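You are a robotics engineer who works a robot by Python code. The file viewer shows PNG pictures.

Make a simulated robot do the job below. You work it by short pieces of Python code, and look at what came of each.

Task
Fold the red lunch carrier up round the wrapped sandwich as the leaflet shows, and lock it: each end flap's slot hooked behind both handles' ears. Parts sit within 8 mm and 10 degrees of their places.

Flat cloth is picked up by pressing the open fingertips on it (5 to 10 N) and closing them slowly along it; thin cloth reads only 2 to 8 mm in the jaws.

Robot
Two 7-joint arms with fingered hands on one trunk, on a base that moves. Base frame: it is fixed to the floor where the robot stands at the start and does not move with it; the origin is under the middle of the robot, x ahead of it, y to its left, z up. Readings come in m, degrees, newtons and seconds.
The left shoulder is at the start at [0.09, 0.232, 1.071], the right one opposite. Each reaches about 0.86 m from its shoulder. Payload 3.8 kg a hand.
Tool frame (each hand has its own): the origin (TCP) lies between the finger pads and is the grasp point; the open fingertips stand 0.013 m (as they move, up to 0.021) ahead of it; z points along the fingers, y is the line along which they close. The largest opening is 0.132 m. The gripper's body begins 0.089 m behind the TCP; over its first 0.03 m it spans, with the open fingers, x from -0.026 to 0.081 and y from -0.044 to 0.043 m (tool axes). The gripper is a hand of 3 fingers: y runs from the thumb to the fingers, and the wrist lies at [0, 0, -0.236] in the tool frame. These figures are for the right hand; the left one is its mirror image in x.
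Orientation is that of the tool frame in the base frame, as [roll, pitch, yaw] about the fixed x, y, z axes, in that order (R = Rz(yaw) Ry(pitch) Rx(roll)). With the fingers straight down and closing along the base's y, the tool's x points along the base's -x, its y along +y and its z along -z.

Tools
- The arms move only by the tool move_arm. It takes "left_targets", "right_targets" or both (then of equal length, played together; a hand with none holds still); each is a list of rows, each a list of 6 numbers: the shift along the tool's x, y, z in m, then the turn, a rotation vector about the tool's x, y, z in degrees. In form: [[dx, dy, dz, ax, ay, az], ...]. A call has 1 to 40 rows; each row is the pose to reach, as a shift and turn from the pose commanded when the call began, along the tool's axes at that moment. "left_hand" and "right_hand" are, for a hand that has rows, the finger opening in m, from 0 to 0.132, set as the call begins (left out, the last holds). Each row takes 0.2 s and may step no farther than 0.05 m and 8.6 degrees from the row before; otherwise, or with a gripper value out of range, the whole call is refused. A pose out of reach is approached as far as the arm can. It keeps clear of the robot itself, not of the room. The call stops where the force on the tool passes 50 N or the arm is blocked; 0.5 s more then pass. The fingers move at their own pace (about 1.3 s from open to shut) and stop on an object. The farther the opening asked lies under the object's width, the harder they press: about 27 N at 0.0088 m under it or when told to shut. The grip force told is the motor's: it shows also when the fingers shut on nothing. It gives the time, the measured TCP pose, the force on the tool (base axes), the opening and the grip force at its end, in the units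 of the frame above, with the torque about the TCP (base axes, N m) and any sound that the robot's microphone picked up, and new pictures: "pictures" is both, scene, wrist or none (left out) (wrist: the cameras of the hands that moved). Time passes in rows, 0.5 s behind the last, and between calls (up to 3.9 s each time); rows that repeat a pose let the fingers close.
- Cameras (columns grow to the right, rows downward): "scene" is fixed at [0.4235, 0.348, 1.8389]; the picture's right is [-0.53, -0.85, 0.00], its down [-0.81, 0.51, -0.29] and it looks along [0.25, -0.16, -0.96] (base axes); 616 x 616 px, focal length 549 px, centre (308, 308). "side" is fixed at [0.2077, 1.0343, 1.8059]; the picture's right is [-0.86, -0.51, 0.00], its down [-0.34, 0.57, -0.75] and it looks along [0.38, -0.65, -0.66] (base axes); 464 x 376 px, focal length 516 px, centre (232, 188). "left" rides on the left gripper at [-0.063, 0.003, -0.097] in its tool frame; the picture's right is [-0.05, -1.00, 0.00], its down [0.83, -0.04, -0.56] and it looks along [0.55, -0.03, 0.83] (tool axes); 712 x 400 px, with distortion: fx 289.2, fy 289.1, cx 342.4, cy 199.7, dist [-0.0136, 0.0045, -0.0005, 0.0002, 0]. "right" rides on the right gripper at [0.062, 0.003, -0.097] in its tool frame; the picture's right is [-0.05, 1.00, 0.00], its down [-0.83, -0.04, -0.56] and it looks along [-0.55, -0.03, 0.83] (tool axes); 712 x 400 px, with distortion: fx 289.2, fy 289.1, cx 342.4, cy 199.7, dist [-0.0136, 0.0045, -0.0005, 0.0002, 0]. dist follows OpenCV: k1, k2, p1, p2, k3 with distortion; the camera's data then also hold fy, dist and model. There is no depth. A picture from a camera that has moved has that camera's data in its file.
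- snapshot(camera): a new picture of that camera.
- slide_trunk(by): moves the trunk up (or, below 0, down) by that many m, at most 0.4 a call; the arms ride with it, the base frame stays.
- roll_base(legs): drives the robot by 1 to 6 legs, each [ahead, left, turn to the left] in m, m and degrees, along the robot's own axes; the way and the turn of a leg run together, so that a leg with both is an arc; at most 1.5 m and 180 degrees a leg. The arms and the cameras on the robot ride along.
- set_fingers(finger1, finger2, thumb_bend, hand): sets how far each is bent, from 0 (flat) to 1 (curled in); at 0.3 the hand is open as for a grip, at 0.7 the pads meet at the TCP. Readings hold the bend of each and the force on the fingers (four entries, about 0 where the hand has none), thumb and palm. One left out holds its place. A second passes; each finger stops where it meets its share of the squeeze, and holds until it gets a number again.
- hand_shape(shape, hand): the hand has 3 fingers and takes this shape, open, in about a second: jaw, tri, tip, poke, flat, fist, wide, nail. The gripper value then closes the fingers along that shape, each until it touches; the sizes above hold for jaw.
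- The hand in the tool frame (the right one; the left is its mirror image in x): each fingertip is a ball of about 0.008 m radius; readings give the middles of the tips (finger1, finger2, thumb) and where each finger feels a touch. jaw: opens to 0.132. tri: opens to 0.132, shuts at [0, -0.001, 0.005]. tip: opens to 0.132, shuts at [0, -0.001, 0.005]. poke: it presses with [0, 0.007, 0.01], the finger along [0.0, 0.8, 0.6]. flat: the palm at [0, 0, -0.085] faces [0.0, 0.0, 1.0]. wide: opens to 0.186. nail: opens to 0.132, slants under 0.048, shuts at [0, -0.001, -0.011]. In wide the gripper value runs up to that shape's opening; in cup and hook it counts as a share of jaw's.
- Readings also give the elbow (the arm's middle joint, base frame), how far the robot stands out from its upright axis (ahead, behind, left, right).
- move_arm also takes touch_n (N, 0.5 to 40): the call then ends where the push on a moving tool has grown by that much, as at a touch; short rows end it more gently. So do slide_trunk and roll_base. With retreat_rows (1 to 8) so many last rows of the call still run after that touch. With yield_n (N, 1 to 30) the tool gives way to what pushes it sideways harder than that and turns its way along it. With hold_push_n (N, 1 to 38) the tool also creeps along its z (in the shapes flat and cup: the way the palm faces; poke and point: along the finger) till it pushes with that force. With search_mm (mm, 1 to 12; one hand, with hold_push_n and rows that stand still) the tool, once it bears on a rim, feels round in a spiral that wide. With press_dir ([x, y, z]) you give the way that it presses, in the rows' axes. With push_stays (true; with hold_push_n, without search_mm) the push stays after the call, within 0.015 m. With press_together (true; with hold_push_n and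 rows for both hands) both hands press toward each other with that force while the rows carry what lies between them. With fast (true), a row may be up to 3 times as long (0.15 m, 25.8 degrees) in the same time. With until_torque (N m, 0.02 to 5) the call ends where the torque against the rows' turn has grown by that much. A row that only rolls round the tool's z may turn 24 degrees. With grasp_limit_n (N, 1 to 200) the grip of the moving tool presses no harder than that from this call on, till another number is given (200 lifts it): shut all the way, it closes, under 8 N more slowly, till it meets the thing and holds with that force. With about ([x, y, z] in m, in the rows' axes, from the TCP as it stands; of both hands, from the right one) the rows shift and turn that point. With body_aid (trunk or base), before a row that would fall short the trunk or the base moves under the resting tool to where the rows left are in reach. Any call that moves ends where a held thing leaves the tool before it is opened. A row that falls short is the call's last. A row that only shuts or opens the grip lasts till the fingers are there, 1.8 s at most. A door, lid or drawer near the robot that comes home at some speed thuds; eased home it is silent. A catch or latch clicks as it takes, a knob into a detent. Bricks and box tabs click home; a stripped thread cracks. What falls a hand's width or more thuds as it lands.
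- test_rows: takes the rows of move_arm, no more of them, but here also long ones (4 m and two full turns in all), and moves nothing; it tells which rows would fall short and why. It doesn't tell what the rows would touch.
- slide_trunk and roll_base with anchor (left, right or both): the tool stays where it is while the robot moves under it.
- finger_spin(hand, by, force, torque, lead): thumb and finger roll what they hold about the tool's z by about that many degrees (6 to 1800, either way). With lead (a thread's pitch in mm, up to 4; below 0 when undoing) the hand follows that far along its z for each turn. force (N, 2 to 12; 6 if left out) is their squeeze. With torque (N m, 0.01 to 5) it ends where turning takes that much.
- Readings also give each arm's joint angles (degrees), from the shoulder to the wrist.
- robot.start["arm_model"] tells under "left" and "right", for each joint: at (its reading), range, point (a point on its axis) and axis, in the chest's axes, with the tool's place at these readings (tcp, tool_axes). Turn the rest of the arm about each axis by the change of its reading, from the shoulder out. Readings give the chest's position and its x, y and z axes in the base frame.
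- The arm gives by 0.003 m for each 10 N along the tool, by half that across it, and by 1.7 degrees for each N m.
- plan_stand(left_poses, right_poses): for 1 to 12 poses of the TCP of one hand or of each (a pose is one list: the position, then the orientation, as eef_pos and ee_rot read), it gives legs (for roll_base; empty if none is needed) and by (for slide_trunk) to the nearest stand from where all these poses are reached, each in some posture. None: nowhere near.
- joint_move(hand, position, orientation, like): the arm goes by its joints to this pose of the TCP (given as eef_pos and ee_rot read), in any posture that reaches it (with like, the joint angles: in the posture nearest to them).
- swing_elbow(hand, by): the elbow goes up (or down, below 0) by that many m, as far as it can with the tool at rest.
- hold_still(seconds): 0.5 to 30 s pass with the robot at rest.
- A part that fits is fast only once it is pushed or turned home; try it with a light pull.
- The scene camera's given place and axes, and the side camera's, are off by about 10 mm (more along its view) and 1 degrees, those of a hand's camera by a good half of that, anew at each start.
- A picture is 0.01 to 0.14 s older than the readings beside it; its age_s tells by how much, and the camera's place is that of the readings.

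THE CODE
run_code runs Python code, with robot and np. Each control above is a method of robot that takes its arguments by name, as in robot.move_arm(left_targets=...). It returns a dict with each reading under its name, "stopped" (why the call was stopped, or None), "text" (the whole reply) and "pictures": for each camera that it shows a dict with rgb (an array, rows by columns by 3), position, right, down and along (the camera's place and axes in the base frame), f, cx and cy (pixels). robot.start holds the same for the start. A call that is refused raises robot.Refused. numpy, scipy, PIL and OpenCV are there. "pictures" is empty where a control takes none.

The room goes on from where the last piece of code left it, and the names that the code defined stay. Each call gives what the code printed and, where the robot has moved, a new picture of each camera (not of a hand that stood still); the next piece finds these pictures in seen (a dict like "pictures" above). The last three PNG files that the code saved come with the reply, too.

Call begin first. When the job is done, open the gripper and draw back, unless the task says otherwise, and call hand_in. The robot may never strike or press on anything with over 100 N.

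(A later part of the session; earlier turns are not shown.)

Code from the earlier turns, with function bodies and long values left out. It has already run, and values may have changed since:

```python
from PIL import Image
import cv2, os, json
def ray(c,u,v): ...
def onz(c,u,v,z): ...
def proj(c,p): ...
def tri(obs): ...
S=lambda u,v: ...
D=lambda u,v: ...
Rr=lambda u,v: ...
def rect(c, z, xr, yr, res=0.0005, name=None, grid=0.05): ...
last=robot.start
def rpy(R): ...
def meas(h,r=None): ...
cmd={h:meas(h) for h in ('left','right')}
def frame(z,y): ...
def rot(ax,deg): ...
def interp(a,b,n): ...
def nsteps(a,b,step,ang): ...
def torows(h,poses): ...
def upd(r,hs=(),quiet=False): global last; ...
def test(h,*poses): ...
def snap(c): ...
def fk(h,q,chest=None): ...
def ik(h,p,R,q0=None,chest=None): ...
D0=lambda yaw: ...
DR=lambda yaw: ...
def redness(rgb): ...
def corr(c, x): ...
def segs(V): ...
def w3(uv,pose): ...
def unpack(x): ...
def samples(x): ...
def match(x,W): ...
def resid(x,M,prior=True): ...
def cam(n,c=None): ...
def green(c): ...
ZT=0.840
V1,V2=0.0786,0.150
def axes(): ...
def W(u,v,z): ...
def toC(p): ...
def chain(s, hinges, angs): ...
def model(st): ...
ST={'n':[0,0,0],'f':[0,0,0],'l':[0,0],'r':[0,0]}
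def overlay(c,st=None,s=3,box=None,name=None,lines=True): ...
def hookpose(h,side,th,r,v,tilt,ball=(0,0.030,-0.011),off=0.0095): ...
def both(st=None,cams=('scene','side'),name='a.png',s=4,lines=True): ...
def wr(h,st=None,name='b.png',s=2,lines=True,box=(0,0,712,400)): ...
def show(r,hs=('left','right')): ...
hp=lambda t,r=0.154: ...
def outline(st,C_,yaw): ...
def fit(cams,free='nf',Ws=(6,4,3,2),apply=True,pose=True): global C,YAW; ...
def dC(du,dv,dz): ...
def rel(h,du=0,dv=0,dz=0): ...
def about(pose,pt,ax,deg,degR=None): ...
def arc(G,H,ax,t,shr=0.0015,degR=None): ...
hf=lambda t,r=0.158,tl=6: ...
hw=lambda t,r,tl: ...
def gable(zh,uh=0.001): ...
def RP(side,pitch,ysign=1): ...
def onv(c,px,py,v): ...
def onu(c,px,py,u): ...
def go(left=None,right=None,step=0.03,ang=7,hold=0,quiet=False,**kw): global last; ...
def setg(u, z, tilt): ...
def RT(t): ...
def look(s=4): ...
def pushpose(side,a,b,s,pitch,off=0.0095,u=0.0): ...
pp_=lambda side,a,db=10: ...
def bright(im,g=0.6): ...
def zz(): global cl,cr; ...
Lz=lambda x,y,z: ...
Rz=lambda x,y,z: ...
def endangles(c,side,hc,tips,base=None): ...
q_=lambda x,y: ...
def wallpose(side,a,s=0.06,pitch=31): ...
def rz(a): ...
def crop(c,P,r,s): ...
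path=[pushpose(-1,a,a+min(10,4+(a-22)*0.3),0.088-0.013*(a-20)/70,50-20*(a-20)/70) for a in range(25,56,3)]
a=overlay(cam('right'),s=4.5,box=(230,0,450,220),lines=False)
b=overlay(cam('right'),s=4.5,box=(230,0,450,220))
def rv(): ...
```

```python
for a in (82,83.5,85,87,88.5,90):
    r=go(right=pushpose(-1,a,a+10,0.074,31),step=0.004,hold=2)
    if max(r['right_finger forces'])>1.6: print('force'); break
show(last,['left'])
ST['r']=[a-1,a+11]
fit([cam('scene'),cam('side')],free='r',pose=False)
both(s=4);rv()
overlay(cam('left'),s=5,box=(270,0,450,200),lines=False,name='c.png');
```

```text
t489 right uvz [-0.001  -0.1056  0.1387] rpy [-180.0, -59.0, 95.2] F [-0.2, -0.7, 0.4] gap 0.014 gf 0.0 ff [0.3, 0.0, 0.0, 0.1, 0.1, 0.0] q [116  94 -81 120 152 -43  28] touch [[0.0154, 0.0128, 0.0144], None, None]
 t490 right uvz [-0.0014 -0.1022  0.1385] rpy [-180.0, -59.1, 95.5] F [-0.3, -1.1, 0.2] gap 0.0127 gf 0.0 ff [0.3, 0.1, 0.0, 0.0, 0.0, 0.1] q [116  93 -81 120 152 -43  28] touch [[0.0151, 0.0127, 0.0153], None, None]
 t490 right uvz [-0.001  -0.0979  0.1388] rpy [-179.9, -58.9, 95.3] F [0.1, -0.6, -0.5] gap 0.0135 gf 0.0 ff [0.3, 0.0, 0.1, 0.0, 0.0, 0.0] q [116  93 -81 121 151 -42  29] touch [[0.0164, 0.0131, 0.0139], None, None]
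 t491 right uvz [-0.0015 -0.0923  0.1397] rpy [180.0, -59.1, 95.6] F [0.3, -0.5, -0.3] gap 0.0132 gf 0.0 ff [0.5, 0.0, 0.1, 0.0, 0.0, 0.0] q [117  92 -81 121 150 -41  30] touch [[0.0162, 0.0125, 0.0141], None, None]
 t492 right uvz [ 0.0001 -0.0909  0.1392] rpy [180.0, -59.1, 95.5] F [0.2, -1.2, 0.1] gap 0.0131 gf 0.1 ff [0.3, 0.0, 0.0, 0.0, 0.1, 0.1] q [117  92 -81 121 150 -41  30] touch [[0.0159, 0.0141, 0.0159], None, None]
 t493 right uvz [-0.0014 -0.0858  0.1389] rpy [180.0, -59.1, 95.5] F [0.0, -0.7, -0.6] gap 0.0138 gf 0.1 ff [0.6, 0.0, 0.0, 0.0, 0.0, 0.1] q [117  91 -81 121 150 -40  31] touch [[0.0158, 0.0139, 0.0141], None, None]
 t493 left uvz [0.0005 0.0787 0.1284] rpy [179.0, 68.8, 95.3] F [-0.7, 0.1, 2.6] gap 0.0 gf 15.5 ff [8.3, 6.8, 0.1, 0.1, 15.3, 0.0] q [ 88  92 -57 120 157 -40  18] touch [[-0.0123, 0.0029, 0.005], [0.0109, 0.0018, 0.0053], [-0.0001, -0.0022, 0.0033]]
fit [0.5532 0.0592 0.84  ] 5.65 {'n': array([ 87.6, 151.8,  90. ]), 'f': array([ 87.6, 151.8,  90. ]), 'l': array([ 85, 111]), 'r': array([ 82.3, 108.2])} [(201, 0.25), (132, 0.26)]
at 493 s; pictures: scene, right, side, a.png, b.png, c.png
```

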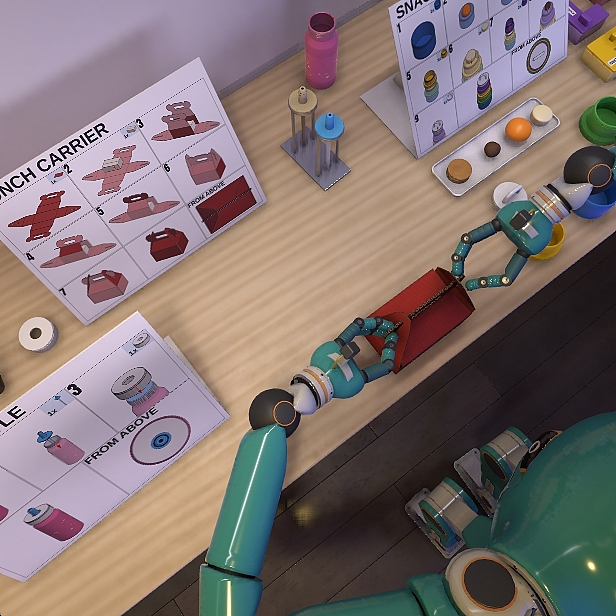

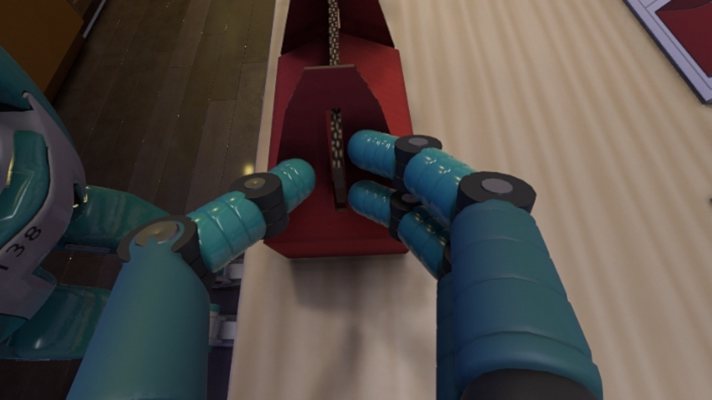

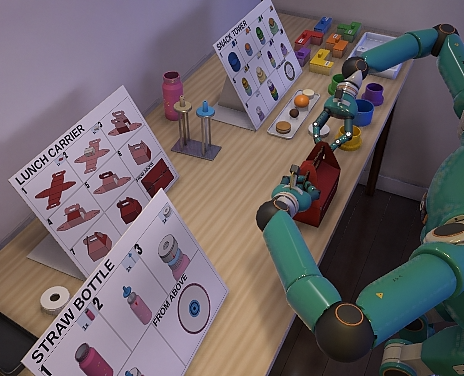

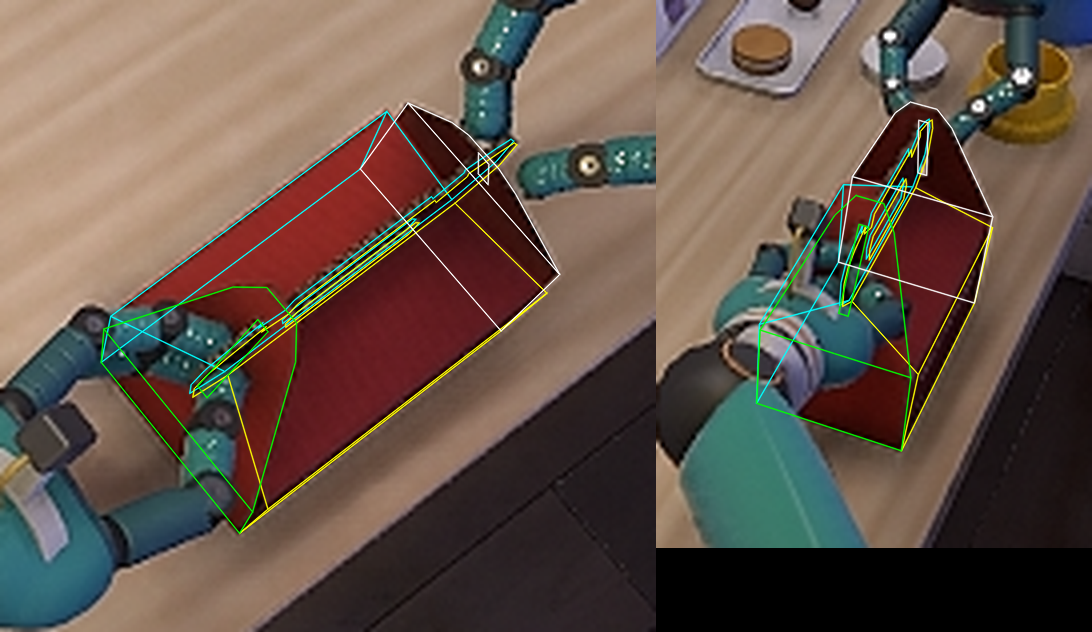

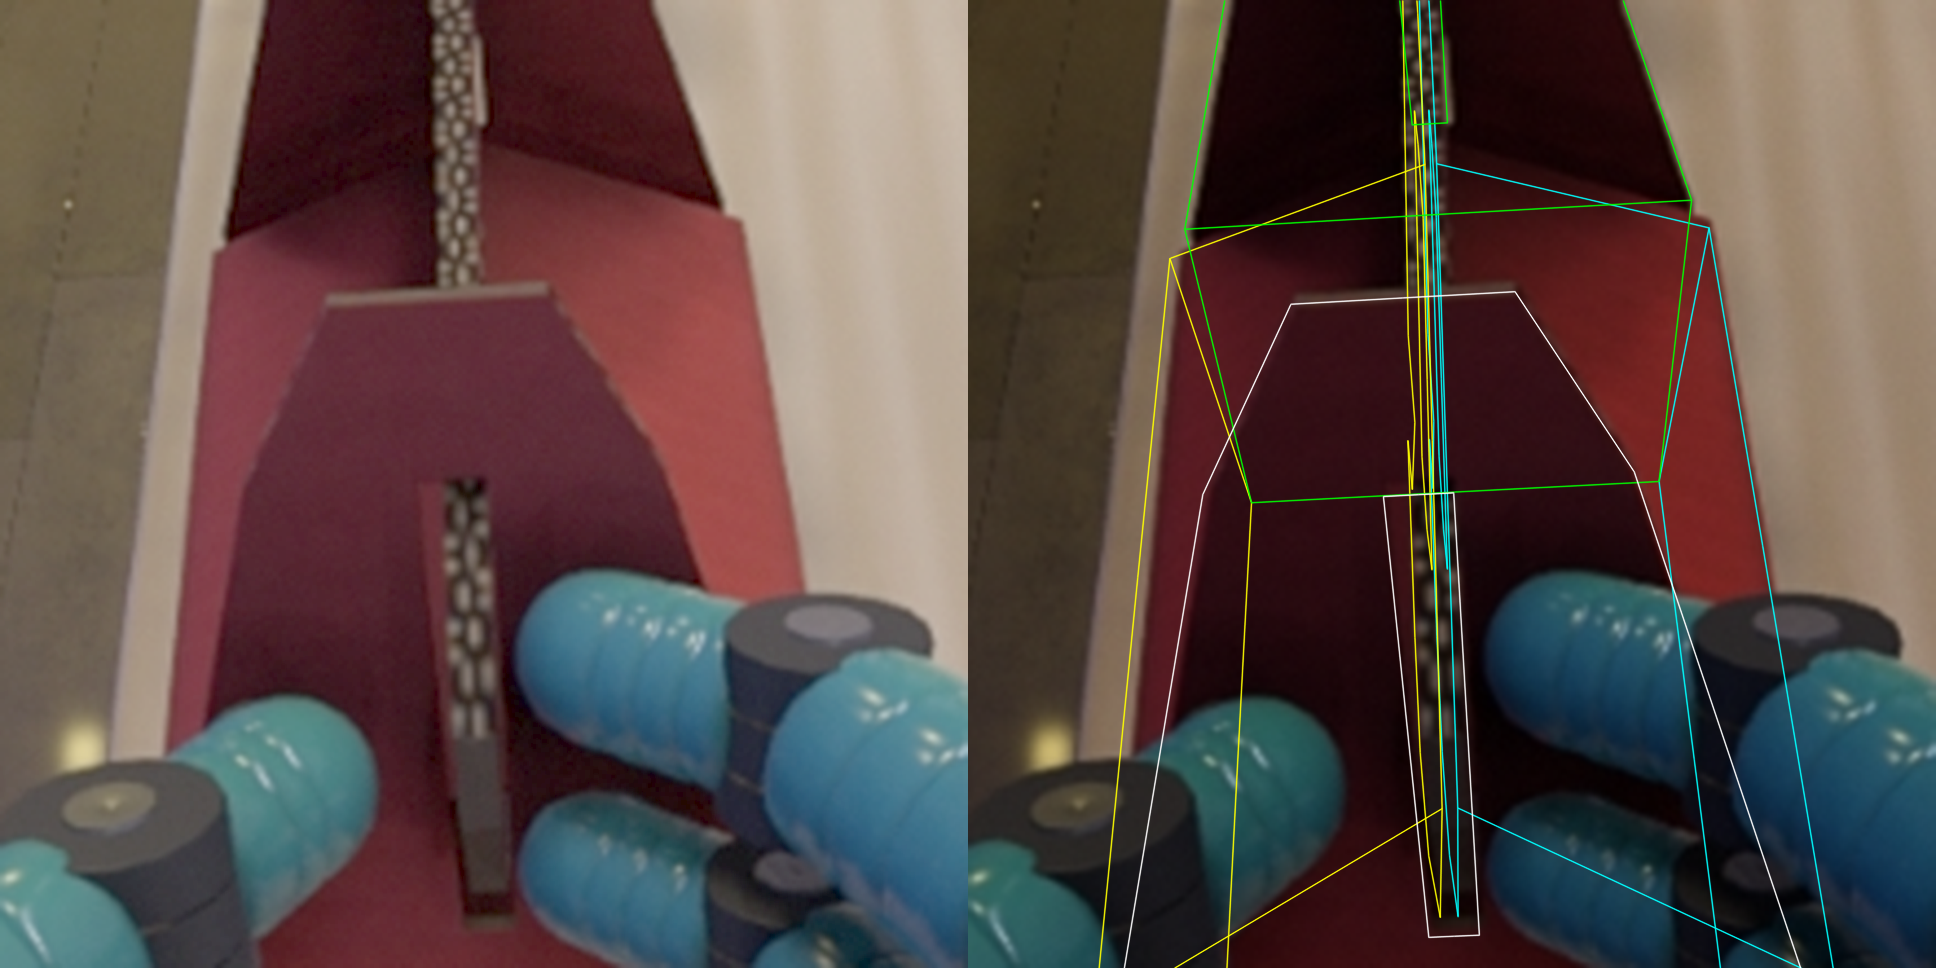

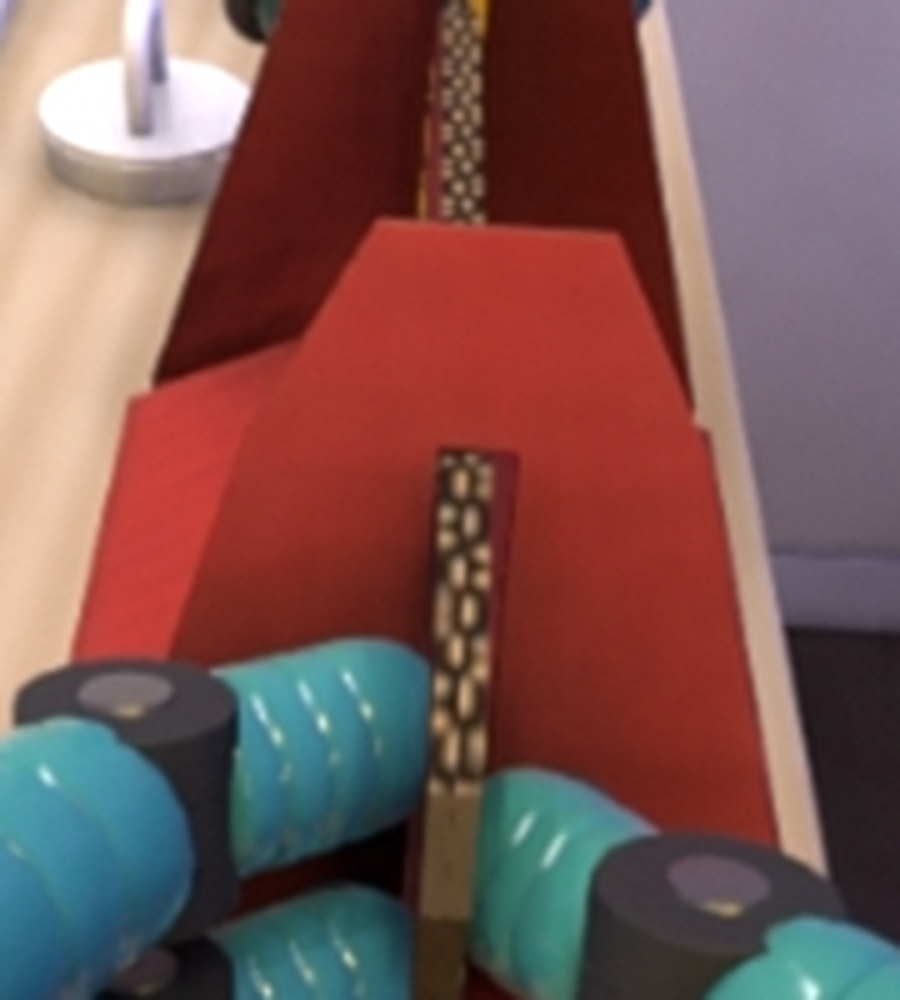

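```python
go(left=rel('left',-0.0003,0,-0.001),hold=2)
for b in (103,105,107,109,111,113,115,117):
    r=go(right=pushpose(-1,90,b,0.074,31,off=0.0105),step=0.004,hold=2)
    if max(r['right_finger forces'])>2.0: print('force'); break
show(last,['left'])
ST['r']=[85,b+4]
fit([cam('scene'),cam('side')],free='r',pose=False)
both(s=4);rv()
overlay(cam('left'),s=5,box=(270,0,450,200),lines=False,name='c.png');
```

```text
t494 left uvz [0.0014 0.0777 0.1265] rpy [179.0, 68.9, 95.3] F [-0.4, 0.9, 3.6] gap 0.0 gf 16.2 ff [8.2, 7.0, 0.1, 0.0, 15.8, 0.0] q [ 85  91 -54 120 156 -40  19] touch [[-0.0123, 0.0021, 0.0051], [0.0129, 0.0011, 0.0052], [0.0006, -0.0028, 0.004]]
 t494 right uvz [-0.0024 -0.0829  0.138 ] rpy [-180.0, -59.1, 95.4] F [-0.5, -0.6, 1.0] gap 0.0132 gf 0.0 ff [0.7, 0.1, 0.0, 0.0, 0.0, 0.1] q [116  90 -82 121 149 -39  31] touch [[0.0166, 0.0128, 0.0131], None, None]
 t495 right uvz [-0.0019 -0.0816  0.138 ] rpy [-180.0, -59.1, 95.4] F [1.2, -0.3, -0.2] gap 0.0133 gf 0.1 ff [0.3, 0.0, 0.1, 0.1, 0.1, 0.0] q [116  90 -82 121 149 -39  31] touch [[0.0159, 0.0143, 0.0149], None, None]
 t496 right uvz [-0.0011 -0.079   0.1392] rpy [-180.0, -59.1, 95.4] F [0.0, -0.8, -0.1] gap 0.0134 gf 0.1 ff [0.5, 0.0, 0.0, 0.0, 0.0, 0.1] q [117  89 -82 121 149 -39  32] touch [[0.0163, 0.0133, 0.0131], None, None]
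 t497 right uvz [-0.0012 -0.076   0.1352] rpy [-179.9, -59.0, 95.5] F [0.0, -1.1, 0.7] gap 0.0131 gf 0.1 ff [0.4, 0.0, 0.1, 0.0, 0.0, 0.0] q [117  89 -82 121 148 -38  32] touch [[0.016, 0.0132, 0.015], None, None]
 t497 right uvz [-0.0007 -0.0725  0.1371] rpy [180.0, -59.0, 95.5] F [-0.2, -0.8, 0.1] gap 0.0136 gf 0.0 ff [0.5, 0.0, 0.0, 0.0, 0.1, 0.0] q [117  88 -82 121 148 -38  32] touch [[0.0157, 0.0128, 0.0139], None, None]
 t498 right uvz [-0.0021 -0.0707  0.1369] rpy [179.9, -59.1, 95.4] F [-0.1, 0.2, -0.1] gap 0.0137 gf 0.1 ff [0.4, 0.1, 0.0, 0.0, 0.2, 0.1] q [117  88 -82 121 148 -38  33] touch [[0.0159, 0.0132, 0.0144], None, None]
 t499 right uvz [-0.0021 -0.0668  0.1345] rpy [179.9, -59.0, 95.5] F [0.4, 0.3, -0.4] gap 0.0134 gf 0.1 ff [0.0, 0.9, 0.0, 0.0, 0.0, 0.1] q [117  88 -82 122 147 -37  33] touch [None, [-0.0156, 0.0136, 0.0151], None]
 t499 right uvz [-0.0004 -0.0647  0.1354] rpy [179.9, -59.0, 95.5] F [-0.4, -3.7, 1.5] gap 0.0139 gf 0.0 ff [0.1, 2.5, 0.0, 0.1, 0.6, 0.0] q [117  87 -82 122 147 -37  34] touch [None, [-0.0154, 0.0131, 0.0137], [-0.005, -0.0186, 0.0133]]
force
 t499 left uvz [0.0013 0.0775 0.1265] rpy [179.0, 68.9, 95.3] F [0.4, 1.9, 2.3] gap 0.0 gf 16.5 ff [8.5, 7.0, 0.0, 0.0, 15.7, 0.0] q [ 85  91 -54 120 156 -40  19] touch [[-0.012, 0.0022, 0.0054], [0.0117, 0.0018, 0.0053], [0.0001, -0.001, 0.0035]]
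fit [0.5532 0.0592 0.84  ] 5.65 {'n': array([ 87.6, 151.8,  90. ]), 'f': array([ 87.6, 151.8,  90. ]), 'l': array([ 85, 111]), 'r': array([ 81.1, 124.5])} [(140, 0.5), (127, 0.25)]
at 499 s; pictures: scene, right, side, a.png, b.png, c.png
```

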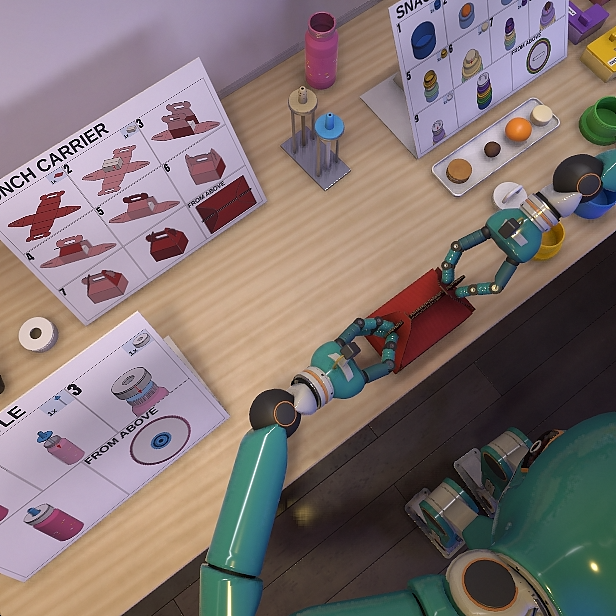

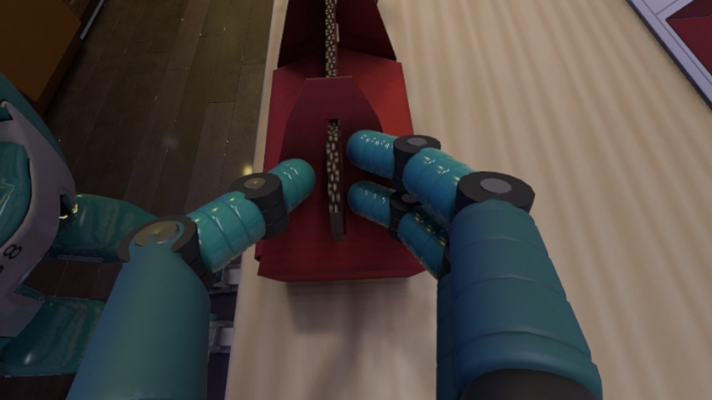

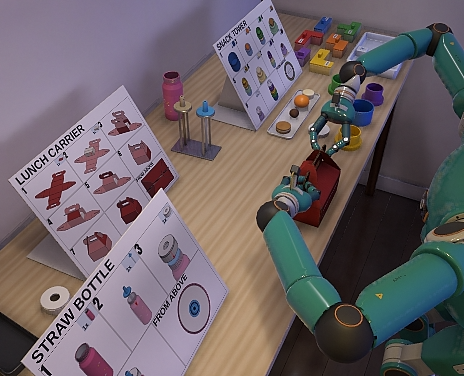

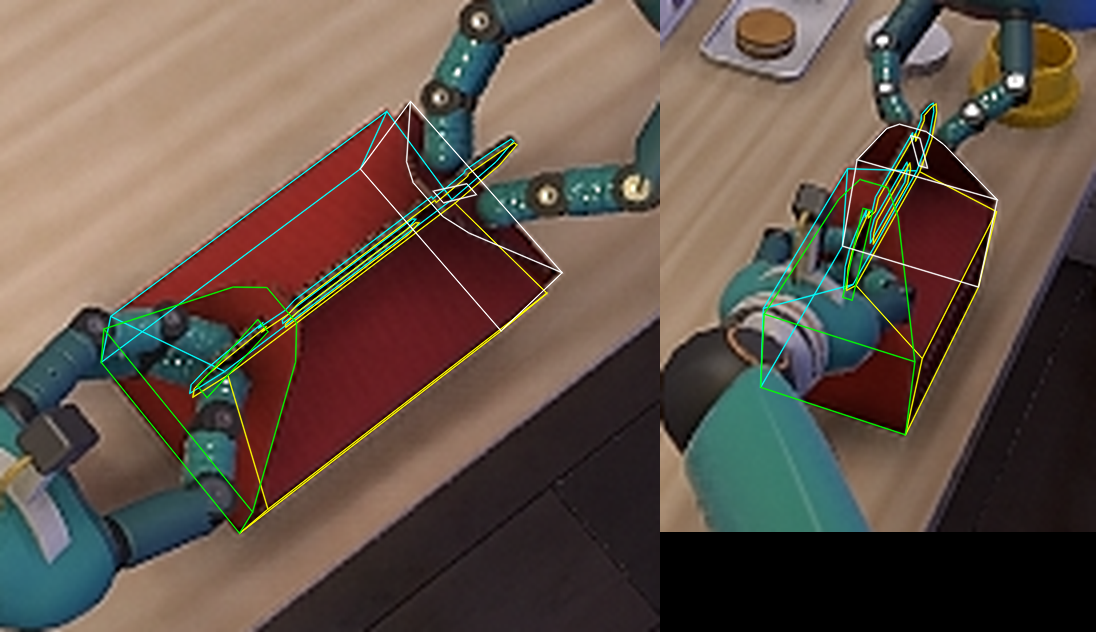

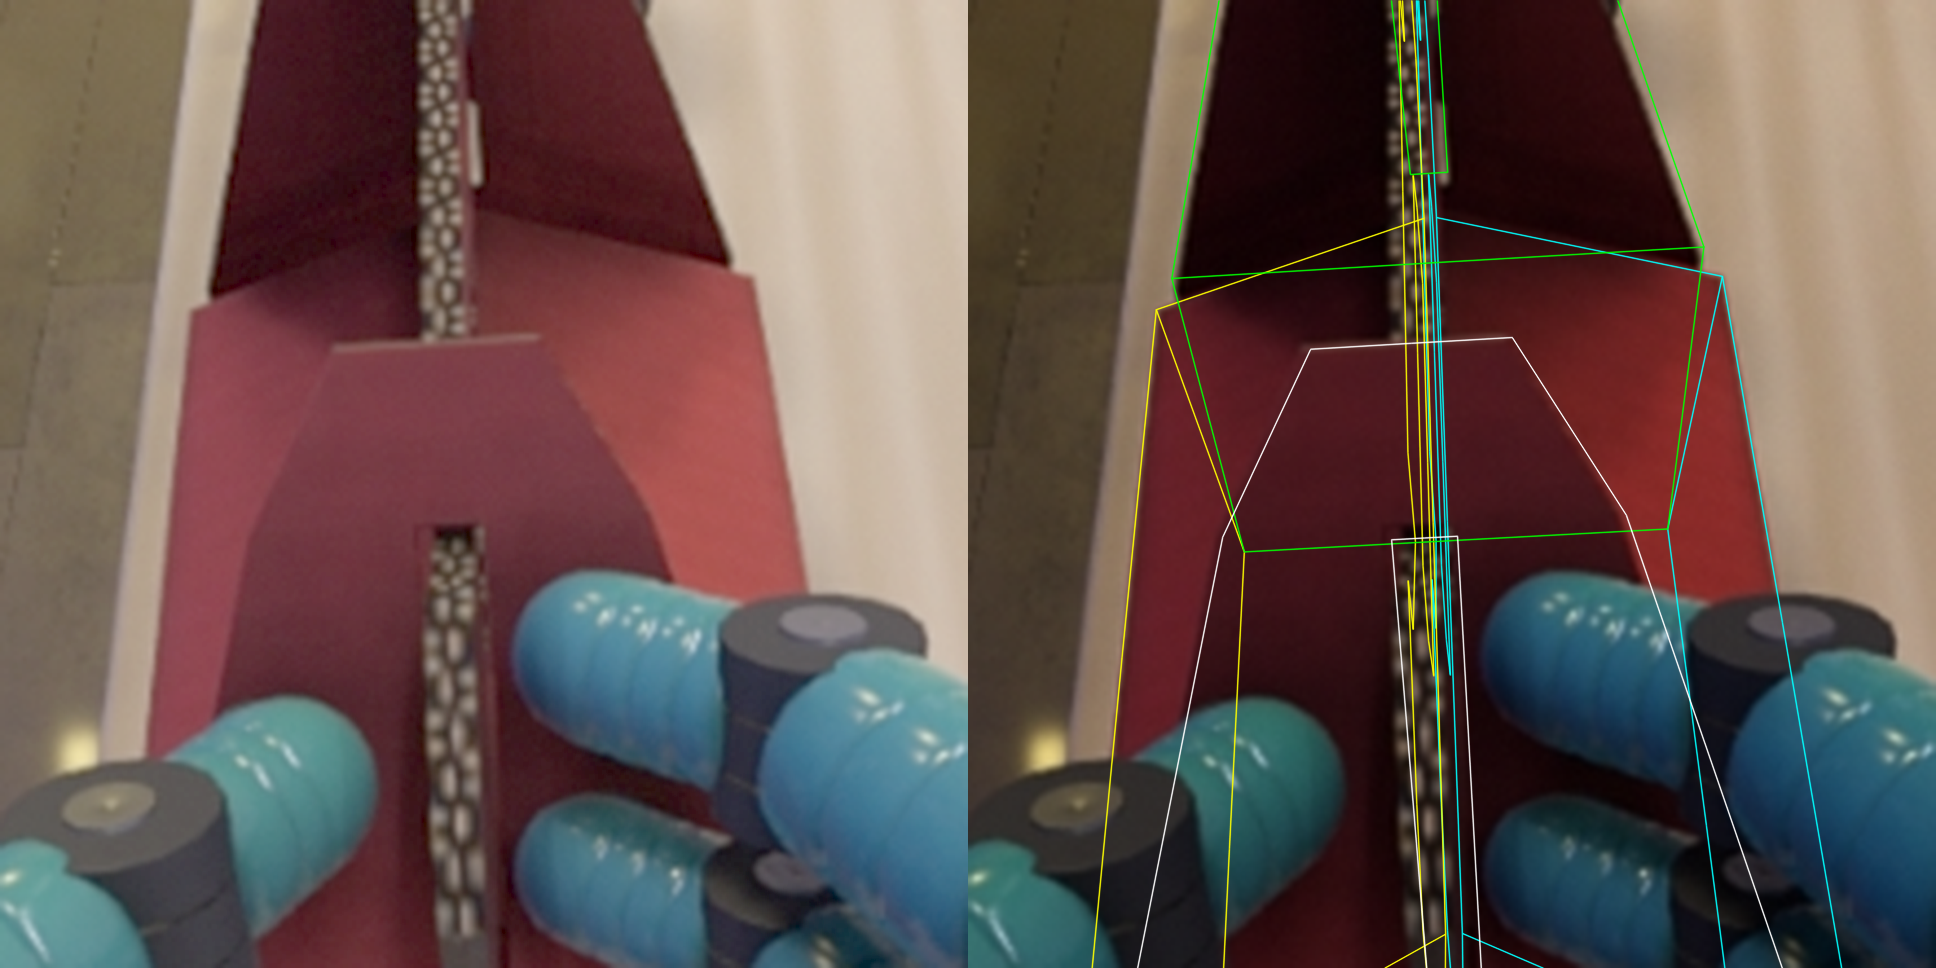

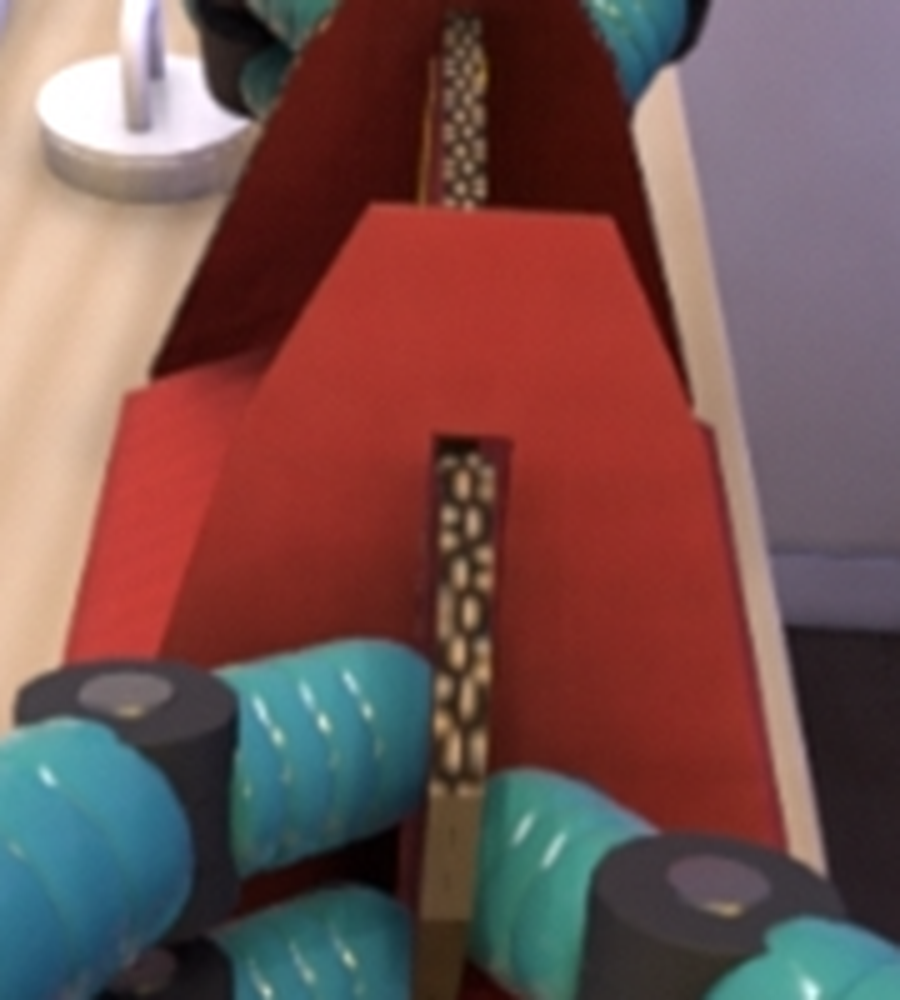

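```python
def sideplot(st,name='a.png',S=5000):
    im=np.full((950,1200,3),255,np.uint8)
    col={'n':(200,0,0),'f':(0,150,150),'l':(0,160,0),'r':(0,0,200)}
    for k,L in model(st):
        pts=np.stack([600-L[:,1]*S,930-L[:,2]*S],1)
        cv2.polylines(im,[np.round(pts).astype(np.int32)],False,col[k],1,cv2.LINE_AA)
    for sd,k in ((1,'l'),(-1,'r')):
        a,b=np.radians(st[k])
        for s in (0.027,0.087):
            v=V1+(V2-V1)*np.cos(a)+s*np.cos(b); z=0.001+(V2-V1)*np.sin(a)+s*np.sin(b)
            cv2.circle(im,(int(600-sd*v*S),int(930-z*S)),5,(0,0,0),1)
    Image.fromarray(im).save(name)
sideplot(ST)
c=cam('scene'); Image.fromarray(c['rgb']).crop((60,170,270,320)).resize((1680,1200),Image.LANCZOS).save('b.png')
```

```text
at 499 s; pictures: a.png, b.png
```

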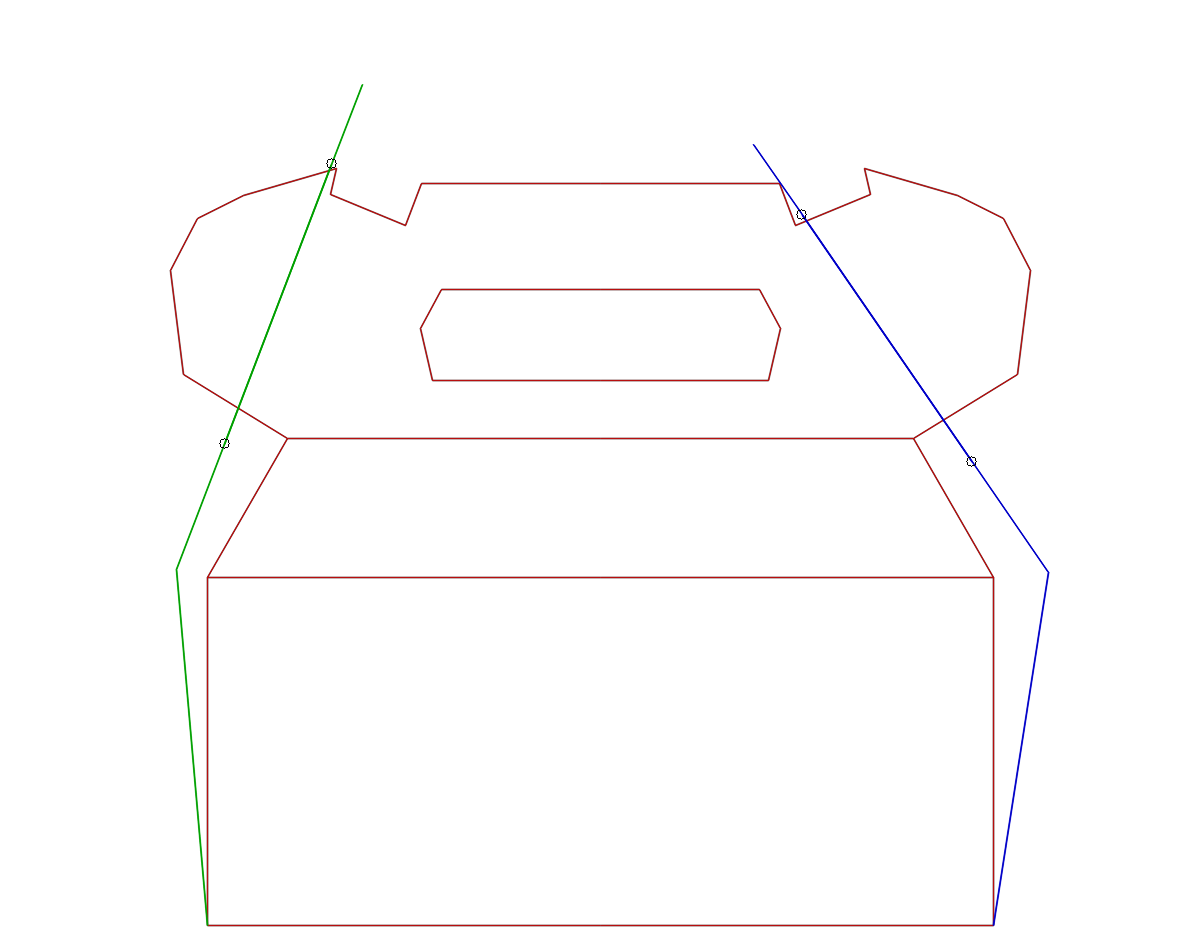

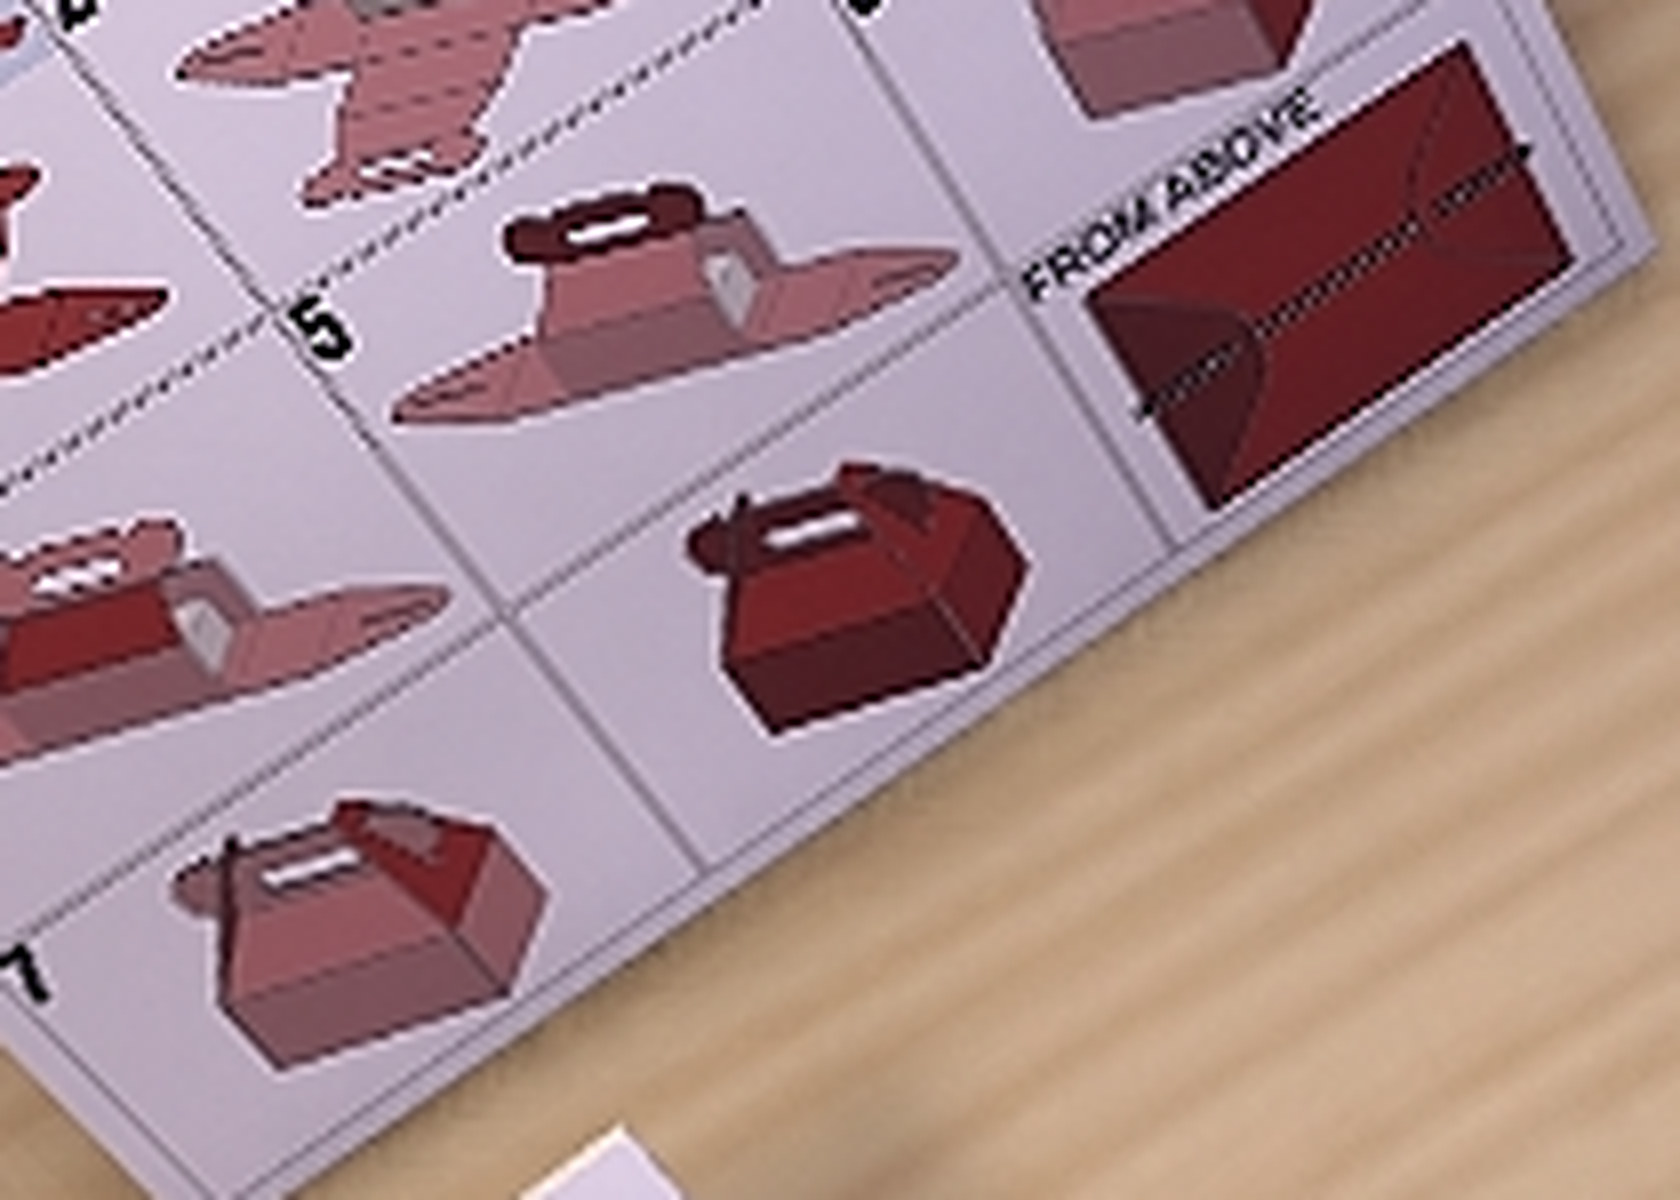

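```python
go(right=pushpose(-1,90,112,0.074,31,off=0.0105),step=0.003,hold=1)
for i in range(3):
    go(left=rel('left',0,0,0.002),right=cmd['right'],hold=2)
ST['r']=[82,119]; setg(0,0.1035,0)
fit([cam('scene'),cam('side')],free='r',pose=False)
both(s=4);rv()
overlay(cam('left'),s=5,box=(270,0,450,200),lines=False,name='c.png');
```

```text
t501 right uvz [-0.0029 -0.0716  0.1364] rpy [180.0, -59.0, 95.5] F [0.2, 0.6, -0.5] gap 0.0136 gf 0.2 ff [0.3, 0.0, 0.1, 0.0, 0.0, 0.0] q [116  88 -82 121 148 -38  33] touch None
 t501 left uvz [0.0002 0.0765 0.1292] rpy [178.9, 68.7, 95.2] F [-0.5, 1.3, 1.9] gap 0.0 gf 16.3 ff [8.3, 7.1, 0.1, 0.0, 15.5, 0.0] q [ 84  91 -52 120 155 -41  20] touch [[-0.0119, 0.0017, 0.0047], [0.012, 0.0025, 0.0051], [-0.0002, -0.0022, 0.0035]]
 t501 right uvz [-0.0028 -0.0717  0.1367] rpy [-180.0, -59.0, 95.5] F [-0.5, 0.1, 1.0] gap 0.0135 gf 0.0 ff [0.4, 0.0, 0.0, 0.0, 0.1, 0.0] q [120  89 -85 122 149 -38  32] touch [[0.0161, 0.014, 0.014], None, None]
 t502 left uvz [0.0002 0.077  0.1318] rpy [179.1, 68.9, 95.4] F [-0.8, 1.7, 2.8] gap 0.0 gf 15.9 ff [8.2, 7.1, 0.0, 0.0, 15.5, 0.1] q [ 84  91 -52 120 155 -41  21] touch [[-0.011, 0.0019, 0.0052], [0.0128, 0.003, 0.0046], [-0.0006, -0.0025, 0.0046]]
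 t502 right uvz [-0.0028 -0.0716  0.1361] rpy [-179.9, -59.0, 95.4] F [-0.5, 0.0, 0.7] gap 0.0129 gf 0.0 ff [0.3, 0.0, 0.0, 0.1, 0.1, 0.0] q [120  89 -85 122 149 -38  32] touch None
 t503 left uvz [0.0005 0.0773 0.1336] rpy [-179.9, 69.0, 96.2] F [0.1, 0.8, 0.3] gap 0.0 gf 16.6 ff [8.0, 7.3, 0.0, 0.0, 15.2, 0.0] q [ 83  91 -49 120 154 -42  23] touch [[-0.0106, 0.0015, 0.0048], [0.0118, 0.0028, 0.0051], [0.0004, -0.002, 0.0038]]
 t503 right uvz [-0.0026 -0.0717  0.1366] rpy [-180.0, -59.0, 95.4] F [0.2, -0.1, 0.7] gap 0.0135 gf 0.0 ff [0.6, 0.1, 0.0, 0.0, 0.0, 0.1] q [121  89 -85 122 149 -38  33] touch [[0.0156, 0.0126, 0.0135], None, None]
fit [0.5532 0.0592 0.84  ] 5.65 {'n': array([ 90.1, 146.2,  90. ]), 'f': array([ 90.1, 146.2,  90. ]), 'l': array([ 85, 111]), 'r': array([ 82.6, 113.9])} [(162, 0.67), (141, 0.75)]
at 503 s; pictures: scene, right, left, side, a.png, b.png, c.png
```

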